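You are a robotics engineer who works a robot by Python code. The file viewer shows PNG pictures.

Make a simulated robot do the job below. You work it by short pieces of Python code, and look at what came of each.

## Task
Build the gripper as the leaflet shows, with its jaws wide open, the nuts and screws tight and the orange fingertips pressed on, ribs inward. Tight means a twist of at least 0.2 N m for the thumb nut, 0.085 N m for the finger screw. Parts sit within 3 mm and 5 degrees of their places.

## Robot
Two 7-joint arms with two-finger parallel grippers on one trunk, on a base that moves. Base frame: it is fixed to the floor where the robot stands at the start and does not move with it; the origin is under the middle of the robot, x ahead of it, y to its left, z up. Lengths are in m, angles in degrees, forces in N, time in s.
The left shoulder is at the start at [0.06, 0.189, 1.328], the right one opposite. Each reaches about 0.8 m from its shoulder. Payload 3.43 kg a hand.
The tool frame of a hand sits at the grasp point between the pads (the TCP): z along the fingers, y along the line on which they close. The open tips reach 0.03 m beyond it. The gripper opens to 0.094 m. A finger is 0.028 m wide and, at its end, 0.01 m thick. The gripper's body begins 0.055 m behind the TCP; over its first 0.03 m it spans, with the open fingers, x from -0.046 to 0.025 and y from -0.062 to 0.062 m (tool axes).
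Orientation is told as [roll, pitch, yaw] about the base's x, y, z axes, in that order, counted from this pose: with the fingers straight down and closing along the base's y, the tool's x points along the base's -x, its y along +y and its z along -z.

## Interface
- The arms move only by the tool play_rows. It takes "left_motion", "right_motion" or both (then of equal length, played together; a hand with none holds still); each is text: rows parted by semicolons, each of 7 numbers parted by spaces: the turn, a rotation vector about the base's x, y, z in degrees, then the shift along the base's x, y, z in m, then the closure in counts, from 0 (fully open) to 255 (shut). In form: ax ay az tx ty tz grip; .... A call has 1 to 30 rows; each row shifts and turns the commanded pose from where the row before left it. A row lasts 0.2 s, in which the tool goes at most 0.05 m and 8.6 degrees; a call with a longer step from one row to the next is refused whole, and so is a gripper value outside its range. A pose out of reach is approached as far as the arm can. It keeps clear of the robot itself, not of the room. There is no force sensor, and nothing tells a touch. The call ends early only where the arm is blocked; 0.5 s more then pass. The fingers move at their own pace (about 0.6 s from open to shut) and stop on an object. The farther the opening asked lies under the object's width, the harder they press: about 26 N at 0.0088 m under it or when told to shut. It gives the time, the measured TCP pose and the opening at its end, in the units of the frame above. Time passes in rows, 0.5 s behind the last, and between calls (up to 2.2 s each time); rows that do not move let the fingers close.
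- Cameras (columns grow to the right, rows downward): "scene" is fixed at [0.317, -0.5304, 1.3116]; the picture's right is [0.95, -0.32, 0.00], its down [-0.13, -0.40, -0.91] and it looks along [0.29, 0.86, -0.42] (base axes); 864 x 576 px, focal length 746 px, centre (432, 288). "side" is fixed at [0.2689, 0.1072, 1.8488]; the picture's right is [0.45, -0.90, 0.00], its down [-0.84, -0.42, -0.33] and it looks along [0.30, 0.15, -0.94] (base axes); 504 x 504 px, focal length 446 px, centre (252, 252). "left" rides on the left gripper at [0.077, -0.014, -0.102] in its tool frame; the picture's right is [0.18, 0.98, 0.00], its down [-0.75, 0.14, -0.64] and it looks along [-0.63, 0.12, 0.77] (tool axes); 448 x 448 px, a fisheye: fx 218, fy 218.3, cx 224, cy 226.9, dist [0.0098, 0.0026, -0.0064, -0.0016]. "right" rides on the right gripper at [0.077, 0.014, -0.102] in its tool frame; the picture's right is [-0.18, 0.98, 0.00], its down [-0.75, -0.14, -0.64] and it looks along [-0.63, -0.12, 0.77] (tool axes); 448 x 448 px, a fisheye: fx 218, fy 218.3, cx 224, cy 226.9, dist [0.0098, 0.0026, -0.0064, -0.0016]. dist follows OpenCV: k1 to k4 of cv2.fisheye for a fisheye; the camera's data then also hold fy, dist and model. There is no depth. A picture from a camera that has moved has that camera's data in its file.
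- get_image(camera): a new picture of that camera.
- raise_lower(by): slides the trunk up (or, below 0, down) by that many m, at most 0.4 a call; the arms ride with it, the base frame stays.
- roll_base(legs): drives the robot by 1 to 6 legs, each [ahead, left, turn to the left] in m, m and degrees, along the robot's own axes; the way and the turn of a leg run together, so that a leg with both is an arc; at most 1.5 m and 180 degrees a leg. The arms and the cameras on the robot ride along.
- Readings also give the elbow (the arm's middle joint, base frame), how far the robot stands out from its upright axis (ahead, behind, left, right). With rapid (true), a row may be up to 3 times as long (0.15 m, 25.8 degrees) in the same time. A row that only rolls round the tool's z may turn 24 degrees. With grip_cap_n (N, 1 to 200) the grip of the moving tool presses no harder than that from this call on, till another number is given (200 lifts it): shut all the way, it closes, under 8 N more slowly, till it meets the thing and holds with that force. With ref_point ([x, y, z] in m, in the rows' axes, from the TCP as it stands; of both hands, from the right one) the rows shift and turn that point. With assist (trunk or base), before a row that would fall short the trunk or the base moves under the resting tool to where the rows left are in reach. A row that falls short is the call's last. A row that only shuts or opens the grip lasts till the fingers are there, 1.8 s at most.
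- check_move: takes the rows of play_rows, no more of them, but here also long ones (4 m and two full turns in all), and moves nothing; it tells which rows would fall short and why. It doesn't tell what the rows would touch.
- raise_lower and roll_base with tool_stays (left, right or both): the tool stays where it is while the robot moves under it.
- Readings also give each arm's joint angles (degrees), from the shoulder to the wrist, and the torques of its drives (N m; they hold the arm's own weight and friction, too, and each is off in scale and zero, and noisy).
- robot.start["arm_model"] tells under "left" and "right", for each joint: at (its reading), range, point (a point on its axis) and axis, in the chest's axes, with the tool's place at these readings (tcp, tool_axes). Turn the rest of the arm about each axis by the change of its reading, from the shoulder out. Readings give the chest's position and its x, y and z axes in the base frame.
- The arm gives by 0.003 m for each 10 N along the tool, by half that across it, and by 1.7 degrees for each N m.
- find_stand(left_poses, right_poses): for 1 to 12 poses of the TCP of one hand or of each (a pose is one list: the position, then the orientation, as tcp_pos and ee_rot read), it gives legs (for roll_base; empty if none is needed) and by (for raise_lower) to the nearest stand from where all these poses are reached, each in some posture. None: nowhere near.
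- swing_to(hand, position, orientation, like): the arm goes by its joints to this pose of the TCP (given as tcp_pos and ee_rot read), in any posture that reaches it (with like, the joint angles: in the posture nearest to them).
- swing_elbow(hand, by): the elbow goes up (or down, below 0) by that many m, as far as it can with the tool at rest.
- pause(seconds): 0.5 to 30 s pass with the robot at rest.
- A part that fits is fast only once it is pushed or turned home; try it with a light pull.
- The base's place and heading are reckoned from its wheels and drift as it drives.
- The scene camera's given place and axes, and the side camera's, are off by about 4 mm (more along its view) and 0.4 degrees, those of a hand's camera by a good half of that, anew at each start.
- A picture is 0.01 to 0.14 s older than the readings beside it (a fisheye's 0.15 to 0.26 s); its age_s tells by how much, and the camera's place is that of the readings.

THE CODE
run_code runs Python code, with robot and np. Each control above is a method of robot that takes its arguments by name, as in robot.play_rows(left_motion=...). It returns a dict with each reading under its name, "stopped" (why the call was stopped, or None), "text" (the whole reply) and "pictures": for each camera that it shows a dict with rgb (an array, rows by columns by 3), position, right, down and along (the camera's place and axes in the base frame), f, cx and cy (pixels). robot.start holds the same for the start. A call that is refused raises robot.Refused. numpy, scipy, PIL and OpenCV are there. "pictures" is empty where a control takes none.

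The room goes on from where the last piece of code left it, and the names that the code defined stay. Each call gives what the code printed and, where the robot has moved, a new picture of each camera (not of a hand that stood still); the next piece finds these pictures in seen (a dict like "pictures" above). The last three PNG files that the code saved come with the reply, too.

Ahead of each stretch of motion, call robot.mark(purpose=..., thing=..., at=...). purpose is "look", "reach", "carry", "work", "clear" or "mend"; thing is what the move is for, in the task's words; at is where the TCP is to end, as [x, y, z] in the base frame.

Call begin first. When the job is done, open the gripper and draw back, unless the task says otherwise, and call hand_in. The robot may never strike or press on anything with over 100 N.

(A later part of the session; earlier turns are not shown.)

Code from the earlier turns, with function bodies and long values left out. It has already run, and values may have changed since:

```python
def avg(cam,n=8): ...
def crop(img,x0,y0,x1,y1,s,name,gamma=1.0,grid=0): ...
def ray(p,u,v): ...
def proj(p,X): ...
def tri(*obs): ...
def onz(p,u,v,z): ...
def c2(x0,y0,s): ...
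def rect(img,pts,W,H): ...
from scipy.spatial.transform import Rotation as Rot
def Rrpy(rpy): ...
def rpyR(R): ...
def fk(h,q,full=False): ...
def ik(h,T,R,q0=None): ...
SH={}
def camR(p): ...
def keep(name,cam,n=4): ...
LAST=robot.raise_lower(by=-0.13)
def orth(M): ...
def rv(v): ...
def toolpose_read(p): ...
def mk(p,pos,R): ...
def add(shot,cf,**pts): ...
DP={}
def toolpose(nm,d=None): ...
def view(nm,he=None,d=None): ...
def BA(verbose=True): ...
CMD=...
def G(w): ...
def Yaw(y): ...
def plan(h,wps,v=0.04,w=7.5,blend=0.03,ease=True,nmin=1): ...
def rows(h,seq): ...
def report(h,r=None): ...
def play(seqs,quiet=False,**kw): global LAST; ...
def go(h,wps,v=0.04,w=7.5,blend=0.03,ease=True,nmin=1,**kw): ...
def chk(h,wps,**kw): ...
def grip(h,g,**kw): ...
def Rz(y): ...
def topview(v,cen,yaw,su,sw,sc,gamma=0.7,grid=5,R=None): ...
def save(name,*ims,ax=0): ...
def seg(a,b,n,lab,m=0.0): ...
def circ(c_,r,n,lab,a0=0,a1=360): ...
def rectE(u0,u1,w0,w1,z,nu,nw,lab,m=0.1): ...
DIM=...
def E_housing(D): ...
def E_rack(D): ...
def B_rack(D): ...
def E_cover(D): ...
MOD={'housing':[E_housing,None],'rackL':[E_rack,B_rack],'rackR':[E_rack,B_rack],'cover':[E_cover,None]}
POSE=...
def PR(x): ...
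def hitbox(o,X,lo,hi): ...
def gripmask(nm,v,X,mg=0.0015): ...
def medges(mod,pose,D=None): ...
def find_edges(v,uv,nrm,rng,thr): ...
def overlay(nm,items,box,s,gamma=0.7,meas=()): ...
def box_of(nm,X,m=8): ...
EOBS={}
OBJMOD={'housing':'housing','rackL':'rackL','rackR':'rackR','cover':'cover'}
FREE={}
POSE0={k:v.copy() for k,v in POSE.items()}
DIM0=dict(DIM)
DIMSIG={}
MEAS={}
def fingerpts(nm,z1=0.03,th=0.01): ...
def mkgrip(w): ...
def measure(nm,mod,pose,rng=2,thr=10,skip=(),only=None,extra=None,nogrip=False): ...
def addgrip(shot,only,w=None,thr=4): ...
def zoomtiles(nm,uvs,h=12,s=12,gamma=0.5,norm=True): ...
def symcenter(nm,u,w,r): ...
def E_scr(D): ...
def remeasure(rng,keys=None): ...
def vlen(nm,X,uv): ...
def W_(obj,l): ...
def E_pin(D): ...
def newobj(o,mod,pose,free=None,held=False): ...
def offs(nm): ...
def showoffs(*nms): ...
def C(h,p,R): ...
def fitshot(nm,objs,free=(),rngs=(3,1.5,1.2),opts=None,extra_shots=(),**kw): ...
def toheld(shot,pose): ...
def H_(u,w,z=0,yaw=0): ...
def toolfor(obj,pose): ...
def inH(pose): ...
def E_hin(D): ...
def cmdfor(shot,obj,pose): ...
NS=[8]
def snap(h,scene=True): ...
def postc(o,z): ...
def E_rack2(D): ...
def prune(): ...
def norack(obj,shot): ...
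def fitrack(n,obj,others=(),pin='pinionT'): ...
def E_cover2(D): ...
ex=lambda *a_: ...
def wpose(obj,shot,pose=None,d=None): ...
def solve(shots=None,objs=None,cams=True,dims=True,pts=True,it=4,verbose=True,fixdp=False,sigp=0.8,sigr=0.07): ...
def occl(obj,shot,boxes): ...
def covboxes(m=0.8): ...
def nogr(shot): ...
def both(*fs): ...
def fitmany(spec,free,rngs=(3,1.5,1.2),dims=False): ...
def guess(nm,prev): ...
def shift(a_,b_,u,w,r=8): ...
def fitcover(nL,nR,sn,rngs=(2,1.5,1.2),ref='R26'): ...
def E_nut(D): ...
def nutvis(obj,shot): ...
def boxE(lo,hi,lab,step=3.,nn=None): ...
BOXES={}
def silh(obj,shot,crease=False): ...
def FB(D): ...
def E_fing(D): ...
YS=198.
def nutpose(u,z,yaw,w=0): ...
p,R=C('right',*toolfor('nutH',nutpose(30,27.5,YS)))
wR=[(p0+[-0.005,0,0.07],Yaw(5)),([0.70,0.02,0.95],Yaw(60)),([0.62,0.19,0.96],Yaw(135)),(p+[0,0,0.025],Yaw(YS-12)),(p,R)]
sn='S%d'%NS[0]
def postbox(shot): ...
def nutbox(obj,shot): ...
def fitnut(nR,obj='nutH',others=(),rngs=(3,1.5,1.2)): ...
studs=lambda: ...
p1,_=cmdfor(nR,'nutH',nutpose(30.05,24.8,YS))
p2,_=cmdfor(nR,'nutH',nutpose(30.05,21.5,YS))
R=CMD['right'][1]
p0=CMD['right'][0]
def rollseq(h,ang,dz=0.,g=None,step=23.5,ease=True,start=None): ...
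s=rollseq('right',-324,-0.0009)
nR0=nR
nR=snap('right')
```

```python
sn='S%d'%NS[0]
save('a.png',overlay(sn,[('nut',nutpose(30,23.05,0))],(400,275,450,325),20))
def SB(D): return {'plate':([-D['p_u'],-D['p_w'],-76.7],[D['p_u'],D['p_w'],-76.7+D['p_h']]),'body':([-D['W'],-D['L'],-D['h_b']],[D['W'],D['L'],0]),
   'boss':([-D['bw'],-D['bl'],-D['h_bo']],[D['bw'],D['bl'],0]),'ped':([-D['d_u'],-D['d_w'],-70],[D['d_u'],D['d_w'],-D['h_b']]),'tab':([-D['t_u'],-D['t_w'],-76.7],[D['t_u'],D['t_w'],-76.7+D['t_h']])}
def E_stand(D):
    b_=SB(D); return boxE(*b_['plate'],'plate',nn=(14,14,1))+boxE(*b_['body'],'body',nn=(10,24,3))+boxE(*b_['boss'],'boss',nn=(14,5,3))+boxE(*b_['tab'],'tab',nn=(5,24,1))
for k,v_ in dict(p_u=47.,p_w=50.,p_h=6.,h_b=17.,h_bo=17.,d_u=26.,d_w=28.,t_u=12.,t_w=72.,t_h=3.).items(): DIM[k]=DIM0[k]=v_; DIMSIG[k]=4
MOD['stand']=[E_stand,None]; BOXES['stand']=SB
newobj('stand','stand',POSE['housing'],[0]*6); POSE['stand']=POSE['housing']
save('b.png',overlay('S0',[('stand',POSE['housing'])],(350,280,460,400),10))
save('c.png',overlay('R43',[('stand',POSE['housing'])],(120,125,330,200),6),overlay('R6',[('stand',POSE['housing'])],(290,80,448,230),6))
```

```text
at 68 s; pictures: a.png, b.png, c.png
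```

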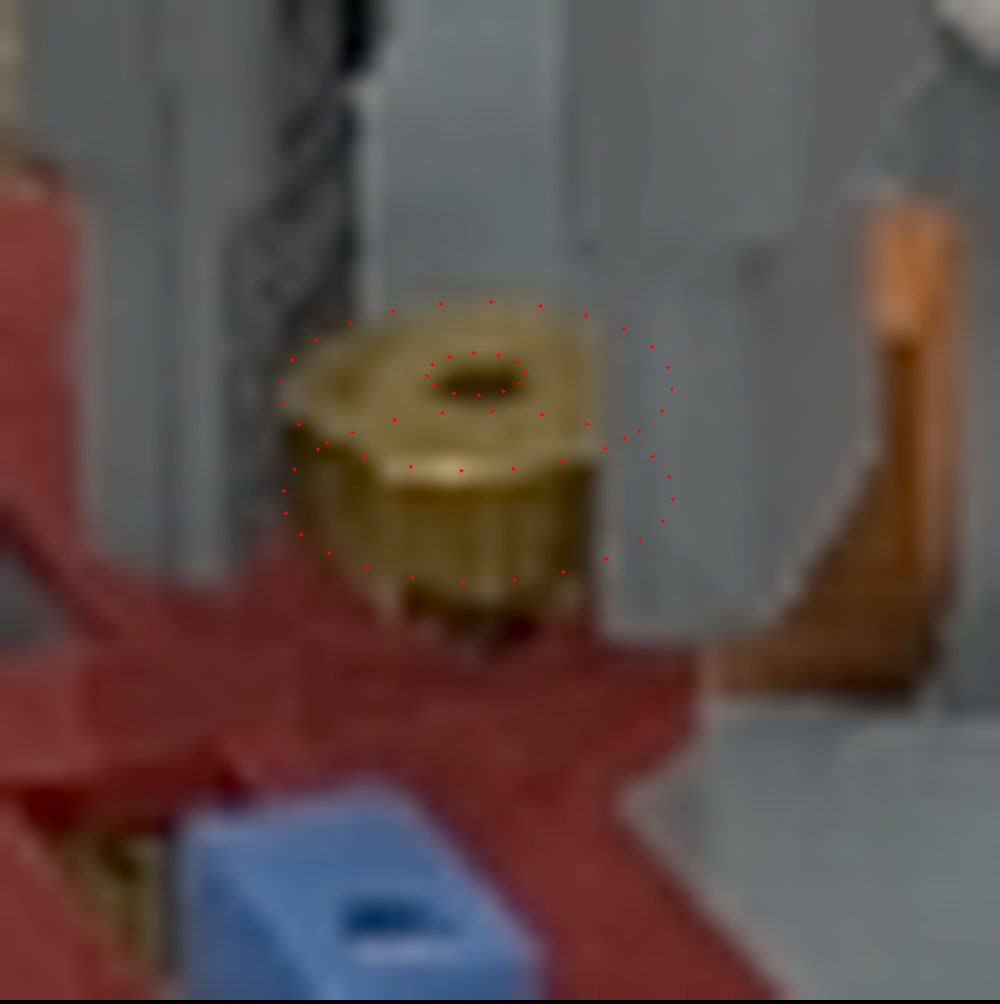

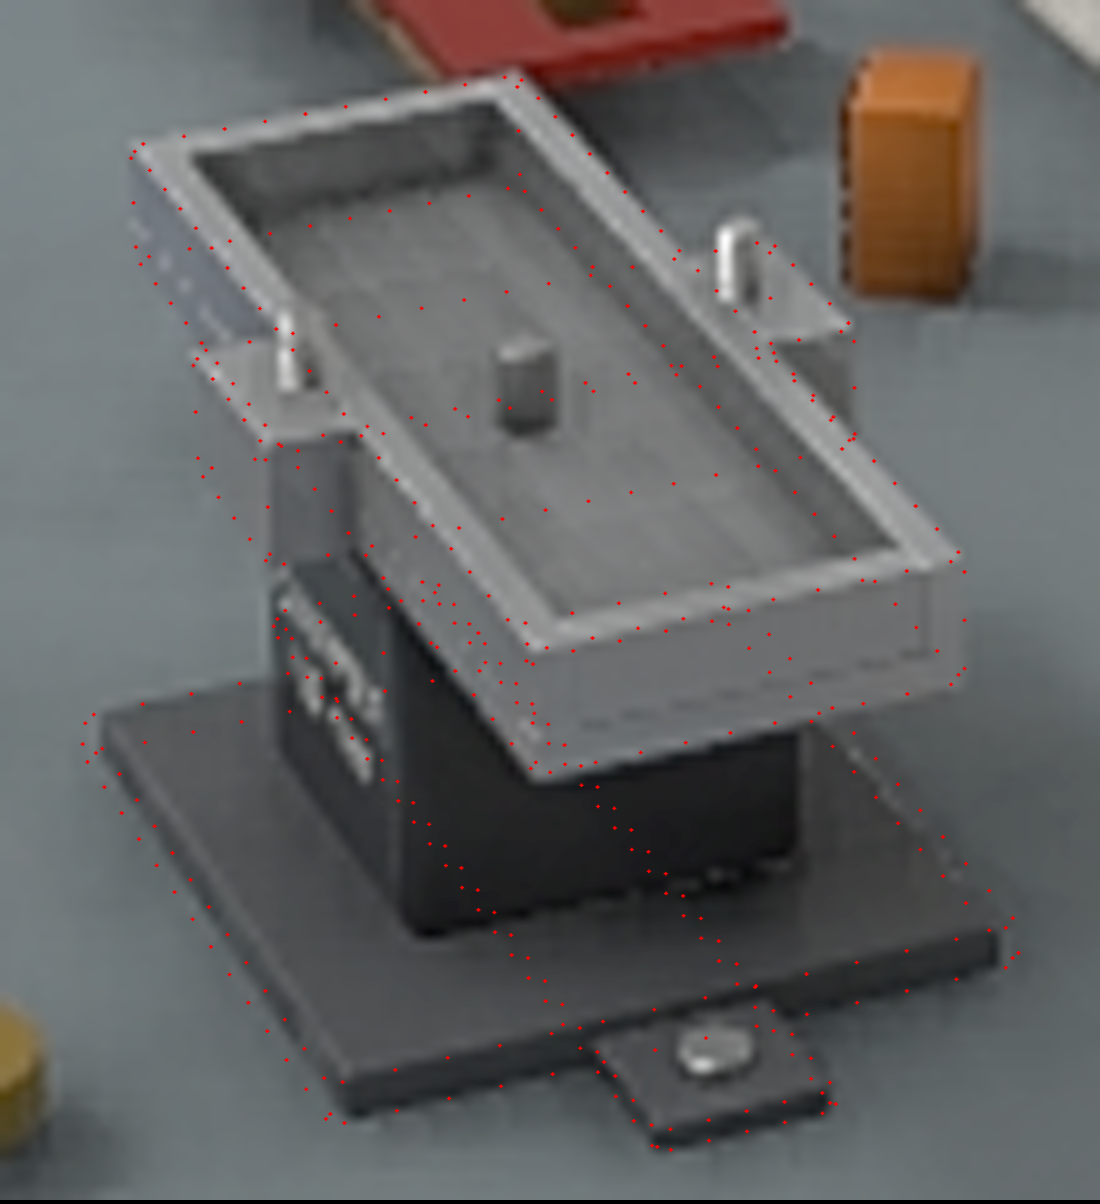

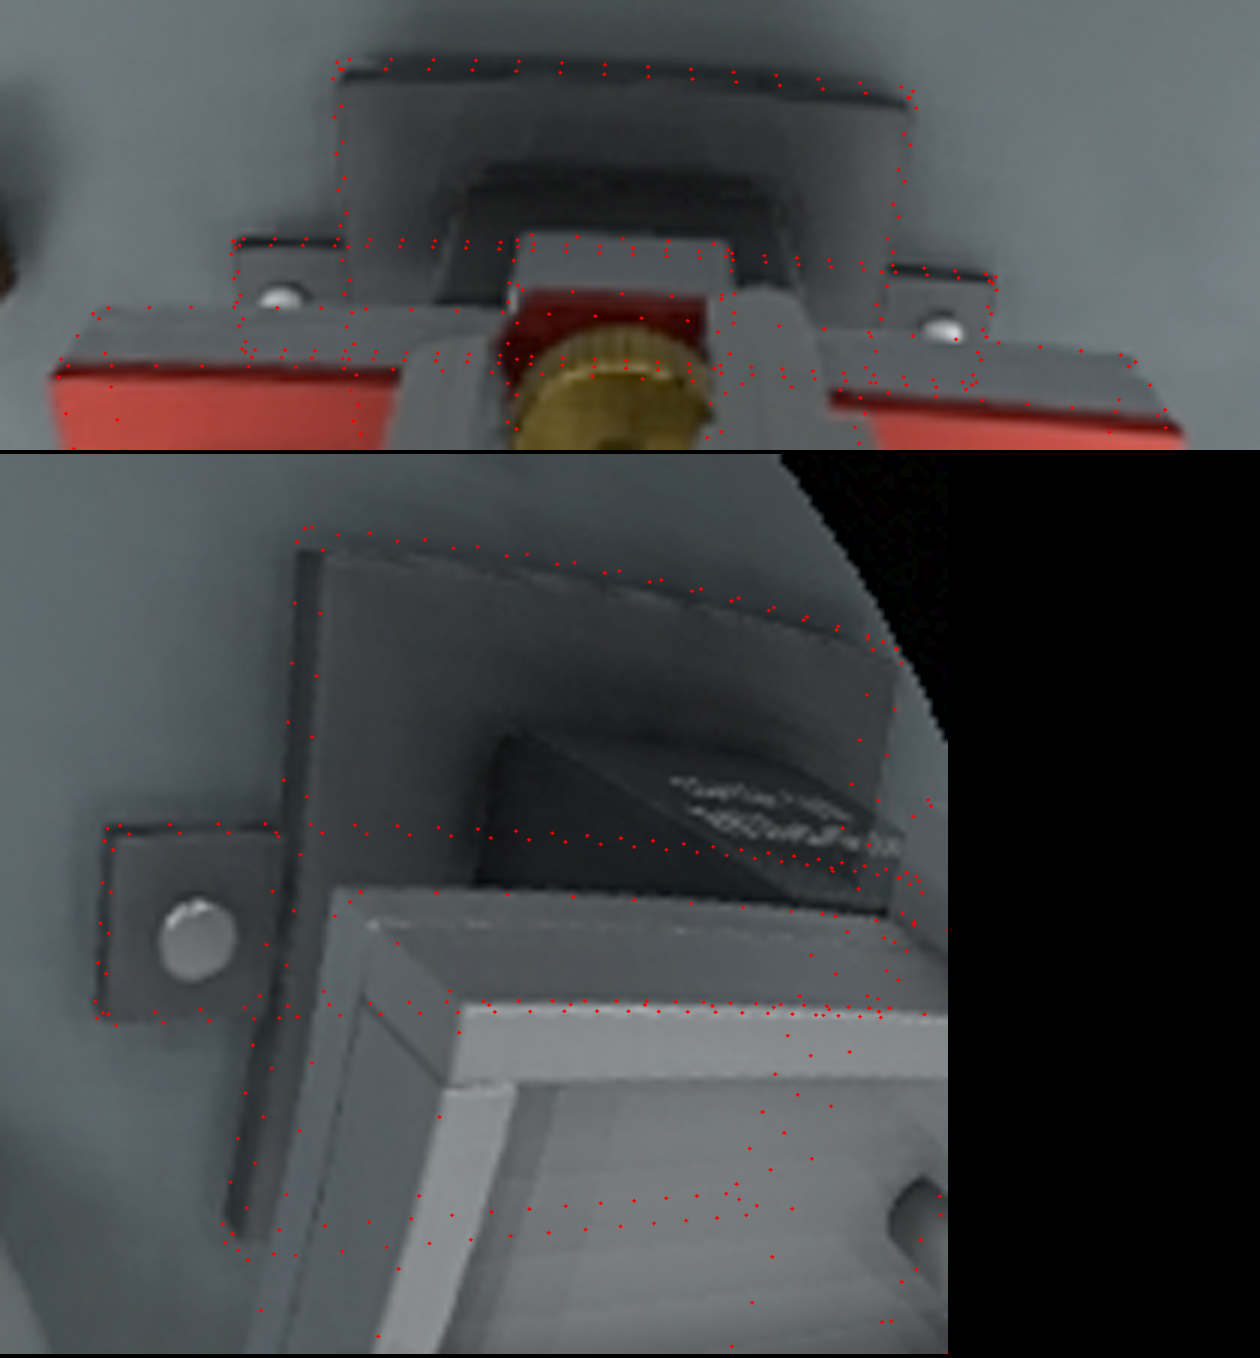

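```python
DIM['p_u']=DIM0['p_u']=45.
def standvis(shot,cover=True,*more):
    fs=[silh('stand',shot)]+([occl('coverS',shot,[([-29,-77,-5.5],[29,77,1]),([-41,-21,-5.5],[41,21,1])])] if cover else [])+list(more)
    return both(*fs)
sp={(s,'stand'):dict(extra=standvis(s,False),thr=5,skip=('body:2','boss:2')) for s in('R2','R3','R4','R6','R8','R11','R20','R22','R24','R26','L16','L19','S0')}
EOBS.update(sp); sdm=['p_u','p_w','p_h','h_b','h_bo','t_u','t_w','t_h']
for rg in(1.8,1.2): remeasure(rg,list(sp)); solve(shots=sorted({k[0] for k in sp}),objs=[],cams=False,dims=sdm,pts=False,verbose=False,fixdp=True)
print({k:round(float(DIM[k]),2) for k in sdm})
# solid cover: top outline, bottom outline where the side faces the camera
def E_cov3(D):
    E=[]; pts=[(D['cW'],-D['cL']),(D['cW'],-D['c_e0']),(D['c_e'],-D['c_e1']),(D['c_e'],D['c_e1']),(D['cW'],D['c_e0']),(D['cW'],D['cL'])]; pts+= [(-a_,-b_) for a_,b_ in pts]
    for i,nn in enumerate([12,4,5,4,12,12]*2):
        a_,b_=pts[i],pts[(i+1)%12]
        for z,l in((0,'T'),(-D['c_t'],'B')): E.append(seg([*a_,z],[*b_,z],nn,l,min(.25,2/np.hypot(a_[0]-b_[0],a_[1]-b_[1]))))
    for s in(-1,1):
        for t in(-1,1): E.append(seg([t*D['s_u'],s*12,0],[t*D['s_u'],s*38,0],6,'S'))
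        E.append(seg([-5,s*D['s0'],0],[5,s*D['s0'],0],4,'S'))
    return E
DIM['c_t']=DIM0['c_t']=5.; MOD['cov3']=[E_cov3,None]
def covvis(shot,obj='coverS'):
    def f(v,X,uv,lab):
        pose=wpose(obj,shot); _,_,T=medges('cov3',pose); nrm=np.cross(T,[0,0,1.]); d=v['position']-X; d/=np.linalg.norm(d,axis=1)[:,None]; k=(nrm*d).sum(1)
        c_=pose[:3]*1e-3; Xl=(X-c_)@PR(pose); ns=np.where(np.abs(np.abs(Xl[:,1])*1e3-DIM['s0'])<.3,np.sign(Xl[:,1])*(d@PR(pose))[:,1],-np.sign(Xl[:,0])*(d@PR(pose))[:,0])
        return ((lab=='T')&((k<0)|(k>0.4)))|((lab=='B')&(k>0.06))|((lab=='S')&((ns<0)|(ns>0.4)))
    return f
for k in [k for k in EOBS if k[1] in('coverS','nutH')]: EOBS.pop(k)
OBJMOD['coverS']='cov3'
def refspec(s,*more,tool=None):
    ex=list(more)+([nogr(tool)] if tool else [])
    return {(s,'coverS'):dict(extra=both(covvis(s),postbox(s),*ex),thr=8),(s,'stand'):dict(extra=standvis(s,True,*ex),thr=5)}
sp={}
for s in('R42','R43'): sp.update(refspec(s,nutbox('nutH',s)))
sp[('S39','coverS')]=dict(extra=both(covvis('S39'),postbox('S39'))); sp[('R38','coverS')]=dict(extra=both(covvis('R38'),postbox('R38'),nogr('L37')))
sp[('L37','coverS')]=dict(extra=both(covvis('L37'),postbox('L37')))
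for k in [k for k in EOBS if k[0]=='S39']: EOBS.pop(k)
guess('L37','L35')
fitmany(sp,['coverS'],(2,1.5,1.2),dims=['c_t','cW','cL','c_e','c_e0','c_e1']); print(inH(POSE['coverS']))
def fitnut(nR,obj='nutH',others=(),rngs=(2.5,1.5,1.2),sn=None):
    SH[nR]['sig']=1.5
    sp=refspec(nR,nutbox(obj,nR),*[nutbox(o,nR) for o in others]); sp[(nR,obj)]=dict(extra=nutvis(obj,nR))
    if sn: sp[(sn,obj)]=dict(extra=both(nutvis(obj,sn),nogr(nR)))
    fitmany(sp,[obj],rngs)
    print('nut in housing',inH(wpose(obj,nR))); showoffs(nR)
fitnut('R42'); fitnut('R43'); fitnut('R44',sn='S44')
save('a.png',overlay(nR,[('nut',wpose('nutH',nR))],(100,100,300,280),6,meas=[MEAS[(nR,'coverS')],MEAS[(nR,'stand')]]))
```

```text
{'p_u': 44.77, 'p_w': 50.04, 'p_h': 5.47, 'h_b': 17.19, 'h_bo': 17.24, 't_u': 12.11, 't_w': 72.12, 't_h': 2.25}
DP {'L37': [0.14, -0.76, -0.99, -0.0, 0.02, -0.02], 'R38': [0.01, -0.0, 0.0, 0.0, -0.0, -0.0], 'R42': [-0.43, 1.11, -0.27, -0.01, 0.01, -0.0], 'R43': [-0.27, 0.52, -0.55, 0.0, -0.02, -0.05]}
coverS [553.32 292.52 881.68   0.     0.     3.92] sd [0.07 0.1  0.09 0.05]
{'cL': 75.82, 'cW': 27.71, 'c_e': 39.81, 'c_e0': 19.92, 'c_e1': 11.74, 'c_t': 4.5}
{('R42', 'coverS'): (72, 0.27), ('R42', 'stand'): (44, 0.3), ('R43', 'coverS'): (66, 0.23), ('R43', 'stand'): (44, 0.39), ('S39', 'coverS'): (131, 0.22), ('R38', 'coverS'): (89, 0.32), ('L37', 'coverS'): (94, 0.18)}
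[ 0.3307 -0.2719  4.9176  0.      0.     -0.3547]
DP {'R42': [-0.43, 1.11, -0.27, -0.01, 0.01, -0.0]}
nutH [  0.08  -0.17 -20.4   -0.     0.     0.  ] sd [0.16 0.13 0.2 ]
{('R42', 'coverS'): (72, 0.27), ('R42', 'stand'): (44, 0.3), ('R42', 'nutH'): (23, 0.19)}
nut in housing [  29.3909    0.5822   27.1644    0.0688   -0.063  -166.3803]
R42 seen-cmd mm [-1.03 -0.41  0.27] [-0.08  0.04 -0.11]
DP {'R43': [-0.26, 0.52, -0.56, 0.0, -0.02, -0.05]}
nutH [  0.04  -0.15 -20.4   -0.     0.     0.  ] sd [0.16 0.13 0.2 ]
{('R43', 'coverS'): (65, 0.24), ('R43', 'stand'): (44, 0.39), ('R43', 'nutH'): (25, 0.2)}
nut in housing [  29.9725    0.0058   23.1462    0.0458   -0.0893 -166.3826]
R43 seen-cmd mm [-1.06 -0.73  1.77] [-0.07  0.07 -0.11]
DP {'R44': [-0.67, 0.39, -0.15, 0.2, -0.05, 0.43]}
nutH [  0.04  -0.1  -20.35  -0.     0.     0.  ] sd [0.14 0.12 0.16]
{('R44', 'coverS'): (66, 0.71), ('R44', 'stand'): (22, 0.73), ('R44', 'nutH'): (26, 0.19), ('S44', 'nutH'): (22, 0.26)}
nut in housing [  29.3246   -0.6224   22.7204   -0.0815    0.1799 -129.7667]
R44 seen-cmd mm [-1.68 -1.4   2.2 ] [ 0.19 -0.04  0.51]
at 68 s; pictures: a.png
```

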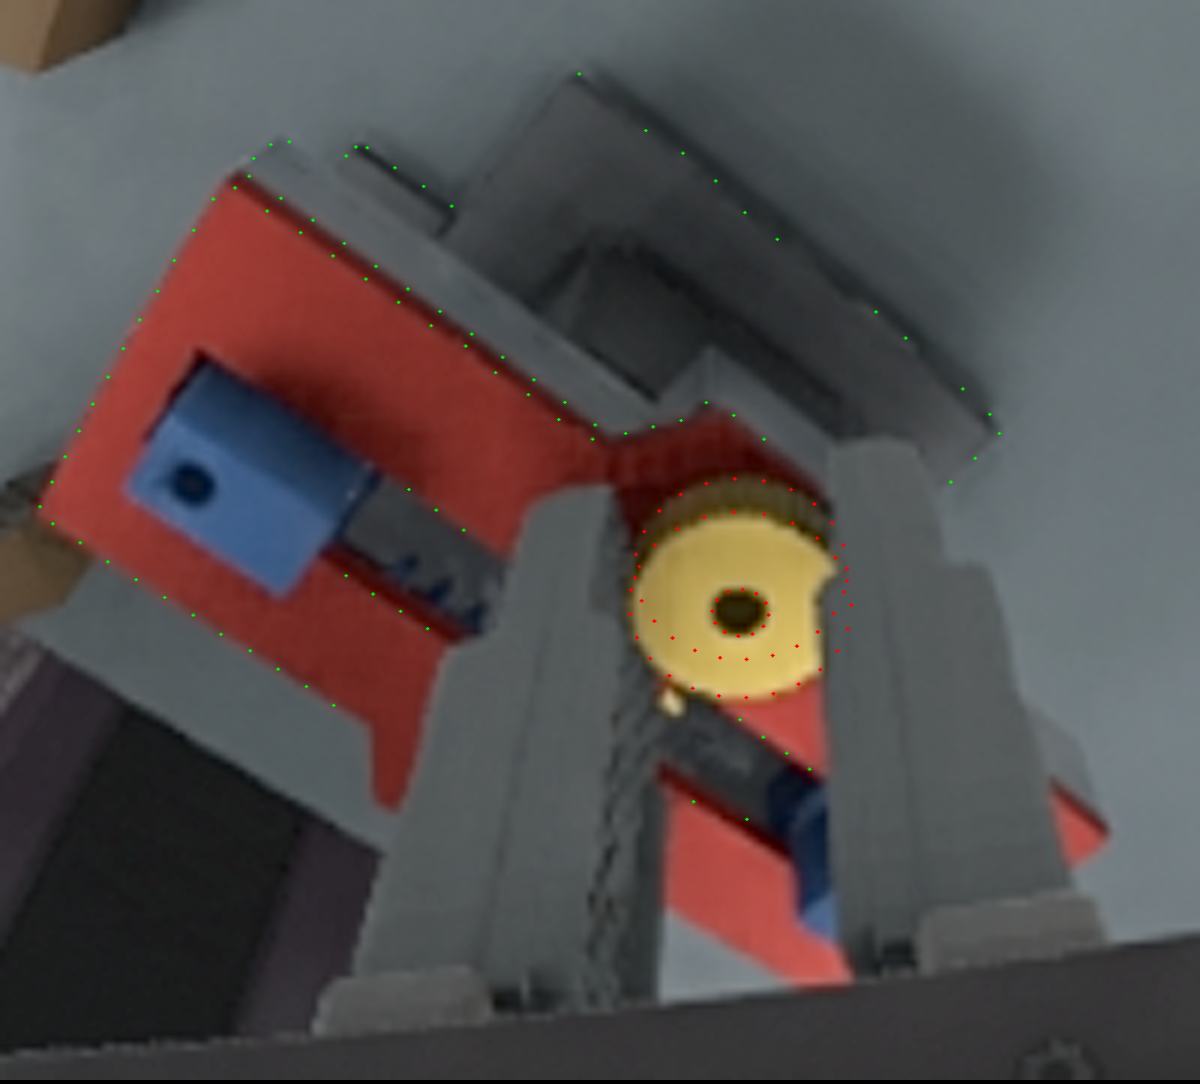

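```python
def snap(h,scene=True):
    NS[0]+=1; nm=('R' if h=='right' else 'L')+str(NS[0])
    for i in range(3): robot.get_image(camera=h)
    keep(nm,h)
    if scene: keep('S%d'%NS[0],'scene'); SH['S%d'%NS[0]]['with']=nm
    return nm
nR0=nR; nR=snap('right'); sn='S%d'%NS[0]
print([shift(nR0,nR,*q) for q in((108,97),(133,180),(362,53),(222,202))])
guess(nR,'R43'); fitnut(nR,sn=sn)
m=MEAS[(nR,'coverS')]; r_=((proj(view(nR),medges('cov3',POSE['coverS'])[1][m['idx']])-m['uv'])*m['n']).sum(1); print(list(zip(m['idx'].tolist(),r_.round(1).tolist())))
save('a.png',overlay(nR,[('cov3',POSE['coverS']),('stand',POSE['housing'])],(100,100,300,280),6))
```

```text
[array([-0.  ,  0.02]), array([ 0., -0.]), array([ 0., -0.]), array([-0.,  0.])]
DP {'R45': [-0.41, 0.32, -0.01, 0.24, -0.18, 0.47]}
nutH [  0.12  -0.13 -20.45  -0.     0.     0.  ] sd [0.13 0.12 0.16]
{('R45', 'coverS'): (69, 0.82), ('R45', 'stand'): (24, 0.92), ('R45', 'nutH'): (26, 0.2), ('S45', 'nutH'): (22, 0.17)}
nut in housing [  29.5473   -0.7372   22.7557   -0.003     0.2931 -129.7323]
R45 seen-cmd mm [-1.42 -1.46  2.34] [ 0.24 -0.17  0.54]
[(40, 0.5), (41, 0.4), (46, -0.8), (47, 1.0), (48, 0.8), (49, 0.6), (50, -0.4), (51, 0.2), (52, -0.2), (53, -0.2), (54, -0.9), (55, -0.5), (56, -0.7), (57, -0.7), (58, -0.9), (59, -1.0), (60, -1.0), (61, -1.2), (62, -0.1), (63, -0.2), (64, -0.3), (65, -0.4), (66, -0.6), (67, -0.6), (68, -0.7), (69, -0.8), (70, -1.0), (71, 1.7), (72, 1.7), (73, 1.4), (74, 0.7), (75, 0.5), (76, 0.1), (77, 0.3), (78, -0.1), (79, -0.1), (80, -0.3), (81, -0.4), (82, -0.4), (83, -0.6), (84, -0.7), (85, -0.7), (98, 0.8), (99, 0.5), (100, 0.4), (101, 0.3), (102, 0.4), (103, 0.3), (104, 0.1), (105, 0.3), (106, 0.1), (107, 0.1), (108, -0.2), (198, -1.2), (199, -1.4), (200, -1.3), (201, -1.5), (203, -0.8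), (204, -1.1), (205, -1.1), (206, -1.2), (214, 0.5), (215, 0.6), (216, 0.5), (217, 0.5), (220, 0.2), (221, 0.0), (222, -0.2), (223, -0.6)]
at 68 s; pictures: a.png
```

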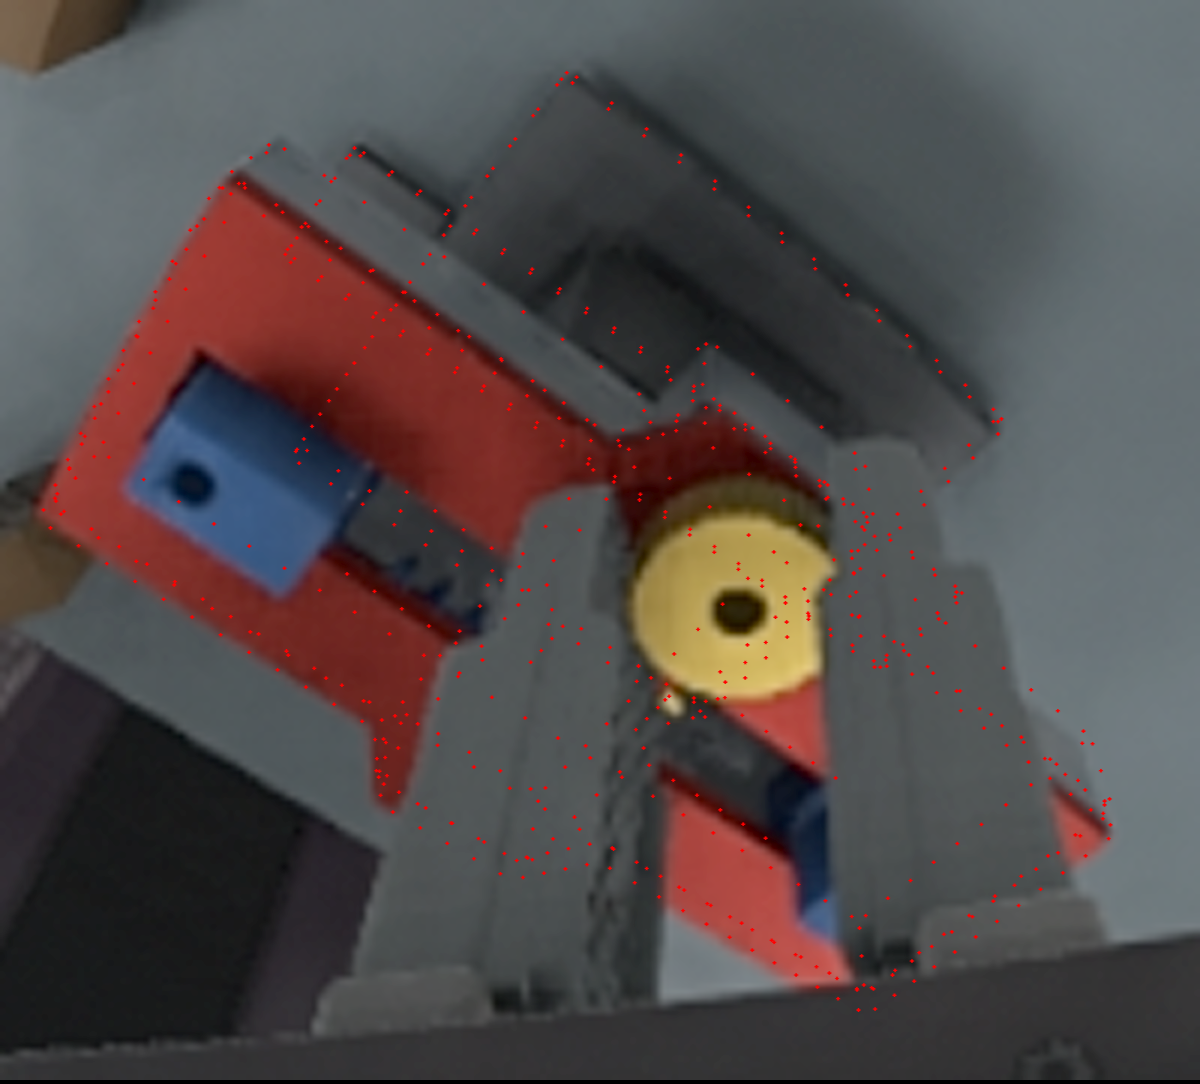

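```python
def freeyaw(nm,fn,n=3):
    """let the shot's yaw float by re-centring its prior"""
    for i in range(n):
        fn(); t,R=toolpose(nm); d=DP[nm].copy(); t0,Rr=SH[nm]['tp']; SH[nm]['tp']=(t0,Rz(d[5]*1.5)@Rr); DP[nm][5]=0
import io,contextlib
def quiet(f,*a_,**k):
    with contextlib.redirect_stdout(io.StringIO()): return f(*a_,**k)
freeyaw(nR,lambda:quiet(fitnut,nR,sn=sn,rngs=(2,1.5)),6); fitnut(nR,sn=sn,rngs=(1.5,1.2))
print(SH[nR]['age_s'])
```

```text
DP {'R45': [-0.03, 1.09, -0.45, 0.02, -0.05, 0.0]}
nutH [  0.09  -0.15 -20.42  -0.     0.     0.  ] sd [0.13 0.12 0.16]
{('R45', 'coverS'): (70, 0.14), ('R45', 'stand'): (25, 0.34), ('R45', 'nutH'): (26, 0.21), ('S45', 'nutH'): (21, 0.17)}
nut in housing [  29.9434   -0.0528   22.3555    0.0231    0.0332 -128.4605]
R45 seen-cmd mm [-1.03 -0.69  1.91] [ 0.01 -0.04  1.81]
0.195
at 68 s; pictures: none, as the robot has not moved
```

```python
def yawnow(h): return rpyR(CMD[h][1])[2]
def cycle(h,back,turn,pitch,gopen,gshut,lift=0.):
    p,R,_=CMD[h]; st=(p+[0,0,lift],R,gopen)
    play({h:[(p,R,gopen)]+rollseq(h,back,0,gopen,start=(p,R,gopen)) if lift==0 else [st]+rollseq(h,back,0,gopen,start=st)},quiet=True)
    if LAST['stopped']: return False
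    p,R,_=CMD[h]
    play({h:[(p,R,gshut)]+rollseq(h,-turn,-pitch*turn/360,gshut)},quiet=True)
    r=LAST; print('t',r['time'],'z cmd %.4f read %.4f'%(CMD[h][0][2],r[h+'_tcp_pos'][2]),'open',r[h+'_opening'],'q5,7',r[h+'_joint angles'][4],r[h+'_joint angles'][6],'tq',r[h+'_joint torques'],'yaw err',Rot.from_matrix(Rrpy(r[h+'_ee_rot'])@CMD[h][1].T).as_rotvec(degrees=True)[2].round(2))
    return not r['stopped']
robot.mark(purpose='work',thing='thumb nut',at=(CMD['right'][0]-[0,0,0.002]).tolist())
ok=cycle('right',329,334,0.001,G(0.033),G(0.0195),lift=0.0015)
for i in range(3):
    if ok: ok=cycle('right',334,334,0.001,G(0.033),G(0.0195))
nR0=nR; nR=snap('right'); sn='S%d'%NS[0]; guess(nR,'R42'); SH[nR]['tp']=(SH[nR]['tp'][0],Rz(1.5)@SH[nR]['tp'][1])
FREE['nutH']=[2,2,1.,0,0,0]
freeyaw(nR,lambda:quiet(fitnut,nR,sn=sn,rngs=(2.5,1.5)),5); fitnut(nR,sn=sn,rngs=(1.5,1.2))
save('a.png',overlay(sn,[('nut',wpose('nutH',nR))],(400,275,450,325),20))
```

```text
t 75.4 z cmd 0.9182 read 0.9190 open 0.0236 q5,7 0.9 166.9 tq [1.96, -10.98, -5.16, -2.15, -0.15, -0.09, -0.05] yaw err -0.3
t 83.5 z cmd 0.9173 read 0.9165 open 0.0241 q5,7 0.9 166.8 tq [2.0, -10.23, -4.91, -2.03, -0.06, 0.23, -0.03] yaw err -0.3
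t 91.7 z cmd 0.9163 read 0.9151 open 0.0238 q5,7 0.9 166.7 tq [2.25, -10.62, -4.88, -1.87, -0.18, -0.01, -0.03] yaw err -0.2
t 99.9 z cmd 0.9154 read 0.9141 open 0.0242 q5,7 1.2 166.5 tq [1.18, -11.43, -6.7, -3.42, -0.05, -0.37, -0.01] yaw err -0.3
DP {'R46': [-0.22, 0.13, -0.63, 0.01, -0.07, 0.01]}
nutH [  0.14  -0.15 -17.29  -0.     0.     0.  ] sd [0.17 0.12 0.25]
{('R46', 'coverS'): (66, 0.26), ('R46', 'stand'): (27, 0.2), ('R46', 'nutH'): (27, 0.17), ('S46', 'nutH'): (23, 0.23)}
nut in housing [  29.9972   -0.1902   19.0803   -0.2171   -0.0396 -133.4373]
R46 seen-cmd mm [-0.86 -0.84 -2.28] [0.11 0.19 1.84]
at 100 s; pictures: scene, right, side, a.png
```

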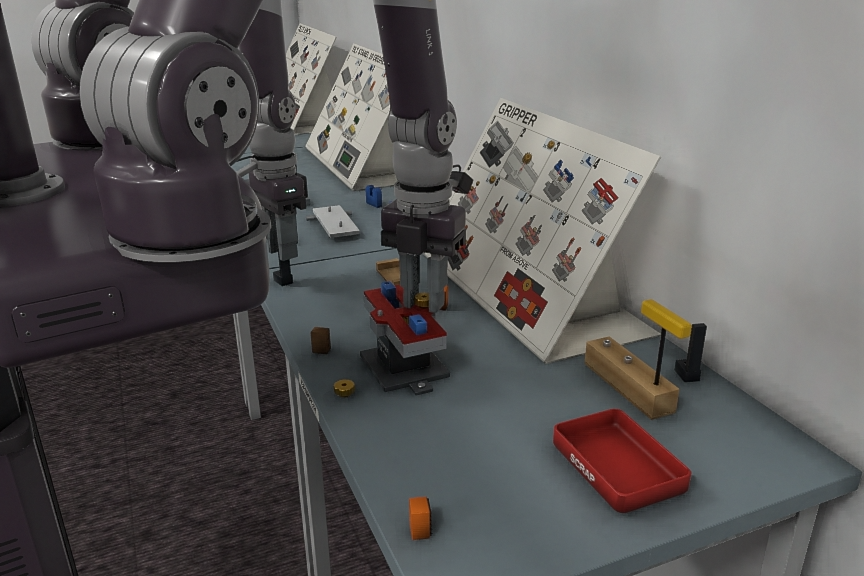

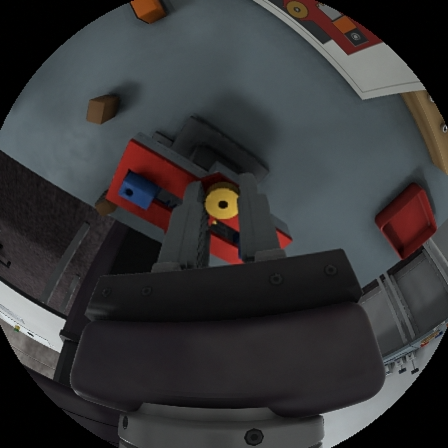

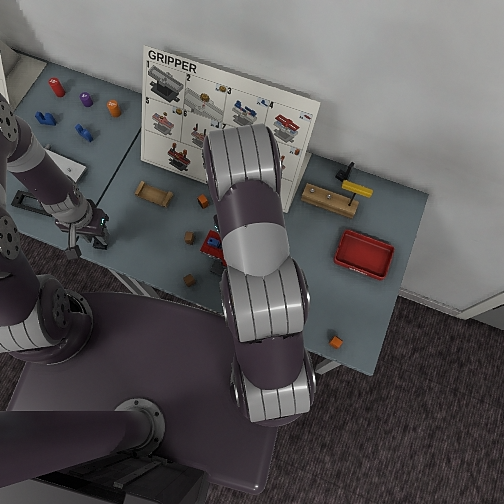

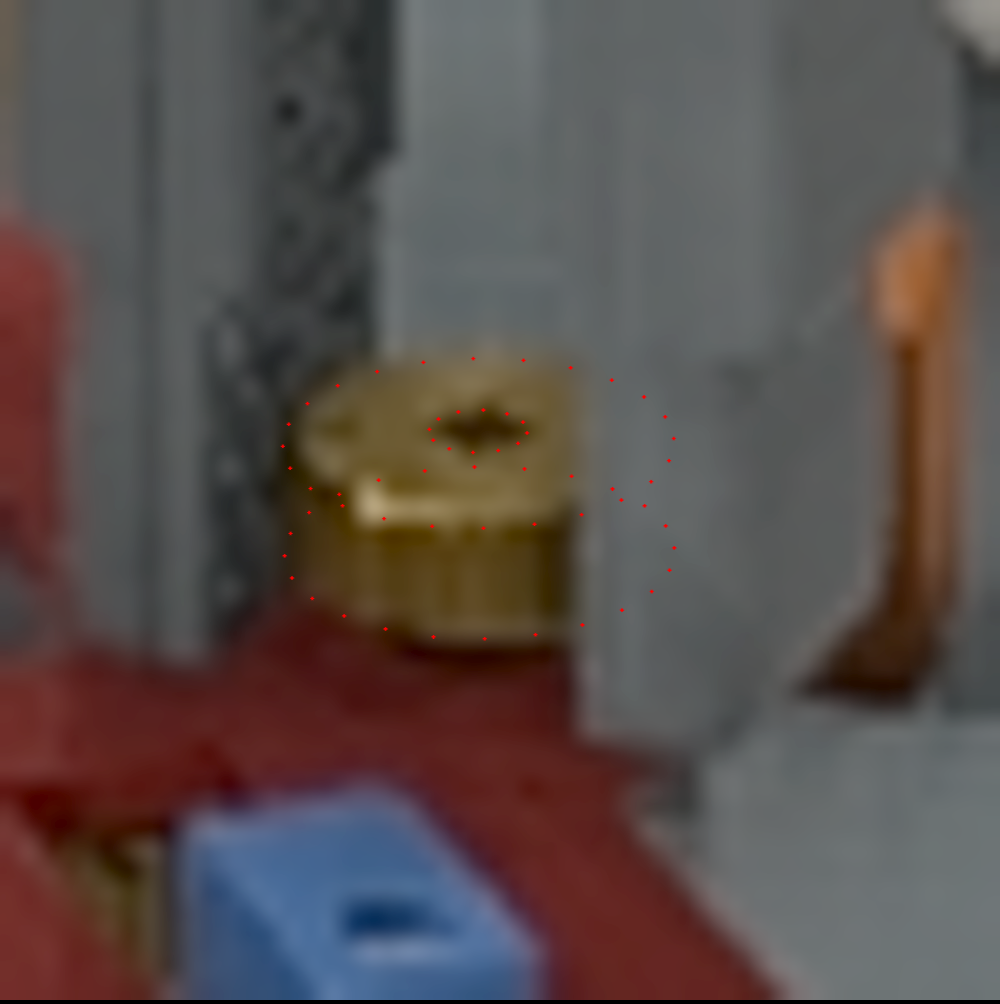

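```python
def measnut(prev,lag=1.5,obj='nutH',others=()):
    nR=snap('right'); sn='S%d'%NS[0]; guess(nR,prev); SH[nR]['tp']=(SH[nR]['tp'][0],Rz(lag)@SH[nR]['tp'][1]); POSE0[obj]=POSE[obj].copy()
    freeyaw(nR,lambda:quiet(fitnut,nR,obj,others,sn=sn,rngs=(3,1.5)),4); fitnut(nR,obj,others,sn=sn,rngs=(1.5,1.2))
    save('a.png',overlay(nR,[('nut',wpose(obj,nR))],(140,130,300,260),6,meas=[MEAS[(nR,'coverS')],MEAS[(nR,'stand')]]))
    return nR
FREE['nutH']=[2,2,2.,0,0,0]
ok=cycle('right',334,334,0.0009,G(0.033),G(0.0195),lift=0.0025)
POSE['nutH'][2]=-19.8
nR=measnut(nR)
```

```text
t 107.7 z cmd 0.9171 read 0.9148 open 0.0242 q5,7 0.8 166.5 tq [1.16, -10.4, -6.05, -3.38, -0.01, -0.31, 0.06] yaw err 0.1
DP {'R47': [0.75, 0.45, -0.38, 0.03, -0.06, 0.01]}
nutH [ -0.55  -0.2  -18.95  -0.     0.     0.  ] sd [0.17 0.11 0.25]
{('R47', 'coverS'): (65, 0.17), ('R47', 'stand'): (28, 0.29), ('R47', 'nutH'): (27, 0.2), ('S47', 'nutH'): (23, 0.19)}
nut in housing [  29.9695   -0.196    19.0897   -0.1816   -0.2192 -133.348 ]
R47 seen-cmd mm [-1.25 -1.36 -2.28] [-0.05  0.28  1.92]
at 108 s; pictures: scene, side, a.png
```

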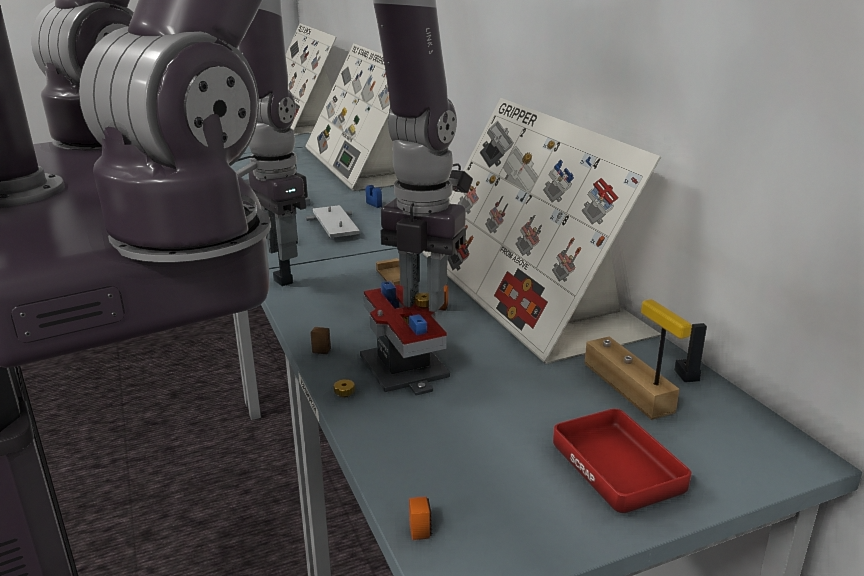

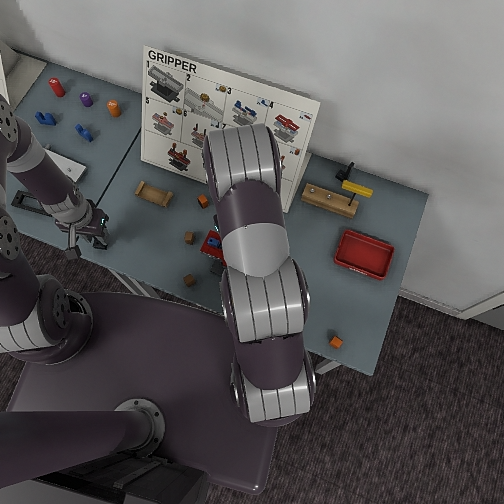

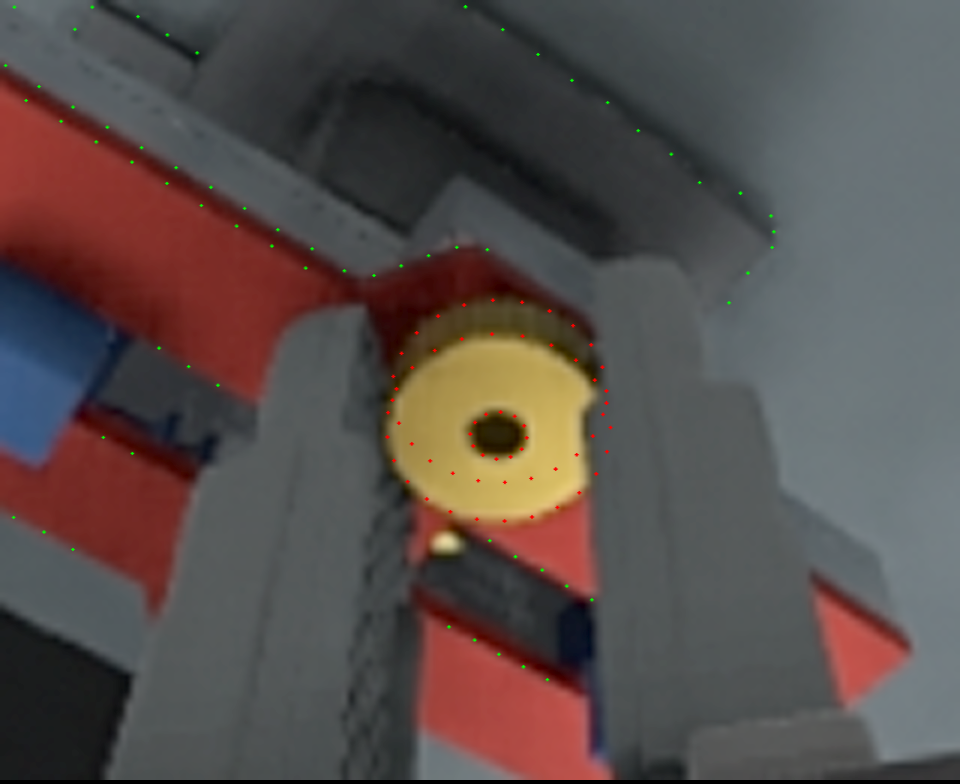

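```python
def rd(h,tag=''):
    r=LAST; print(tag,'t',r['time'],'open',r[h+'_opening'],'q5,7',r[h+'_joint angles'][4],r[h+'_joint angles'][6],'tq5,6,7',r[h+'_joint torques'][4:],'yaw err',Rot.from_matrix(Rrpy(r[h+'_ee_rot'])@CMD[h][1].T).as_rotvec(degrees=True)[2].round(2),'dz %.1f'%((r[h+'_tcp_pos'][2]-CMD[h][0][2])*1e3))
p,R,_=CMD['right']; go_=G(0.033)
play({'right':[(p,R,go_)]+rollseq('right',60,0,go_)},quiet=True); rd('right','free')
p,R,_=CMD['right']
play({'right':[(p,R,255)]+rollseq('right',-15,0,255,step=5,ease=False)},quiet=True); rd('right','15')
play({'right':rollseq('right',-15,0,255,step=5,ease=False)},quiet=True); rd('right','30')
```

```text
free t 109.2 open 0.0331 q5,7 -0.1 107.4 tq5,6,7 [0.15, -0.12, -0.13] yaw err 0.3 dz -1.7
15 t 110.6 open 0.0238 q5,7 1.1 121.3 tq5,6,7 [0.0, -0.4, 0.04] yaw err -0.1 dz -2.1
30 t 111.6 open 0.0234 q5,7 0.8 136.4 tq5,6,7 [-0.07, -0.47, 0.25] yaw err 0.2 dz -2.1
at 112 s; pictures: scene, right, side
```

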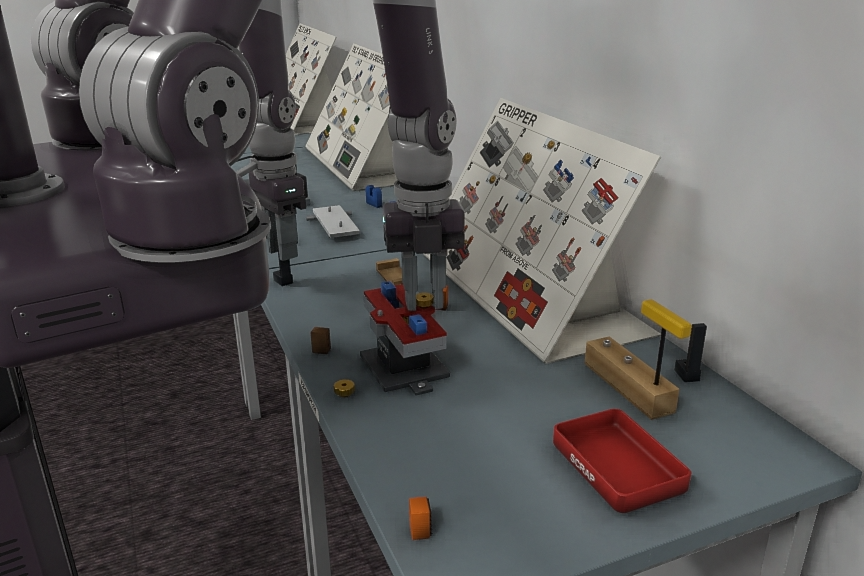

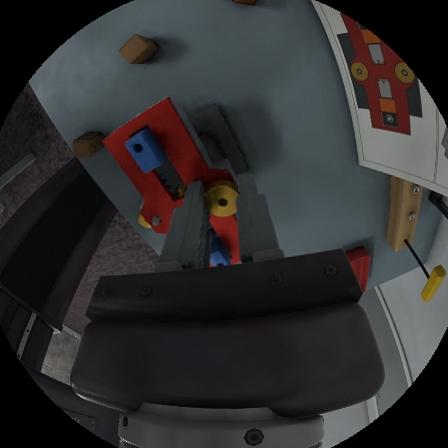

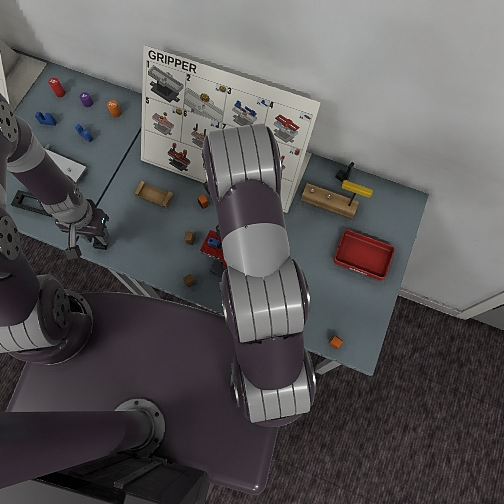

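```python
play({'right':rollseq('right',-8,0,255,step=4,ease=False)},quiet=True); rd('right','38')
nR=measnut(nR,lag=0.3)
```

```text
38 t 112.2 open 0.0234 q5,7 0.6 144.3 tq5,6,7 [0.16, -0.64, 0.24] yaw err 0.5 dz -2.1
DP {'R48': [-0.27, -0.34, -0.89, -0.0, 0.01, 0.05]}
nutH [ -1.04  -0.09 -18.32  -0.     0.     0.  ] sd [0.17 0.11 0.24]
{('R48', 'coverS'): (62, 0.21), ('R48', 'stand'): (21, 0.23), ('R48', 'nutH'): (26, 0.14), ('S48', 'nutH'): (26, 0.32)}
nut in housing [  29.8923    0.1465   19.0747   -0.1972   -0.065  -110.9799]
R48 seen-cmd mm [-1.4  -1.51 -2.92] [-0.    0.21  2.29]
at 112 s; pictures: scene, right, side, a.png
```

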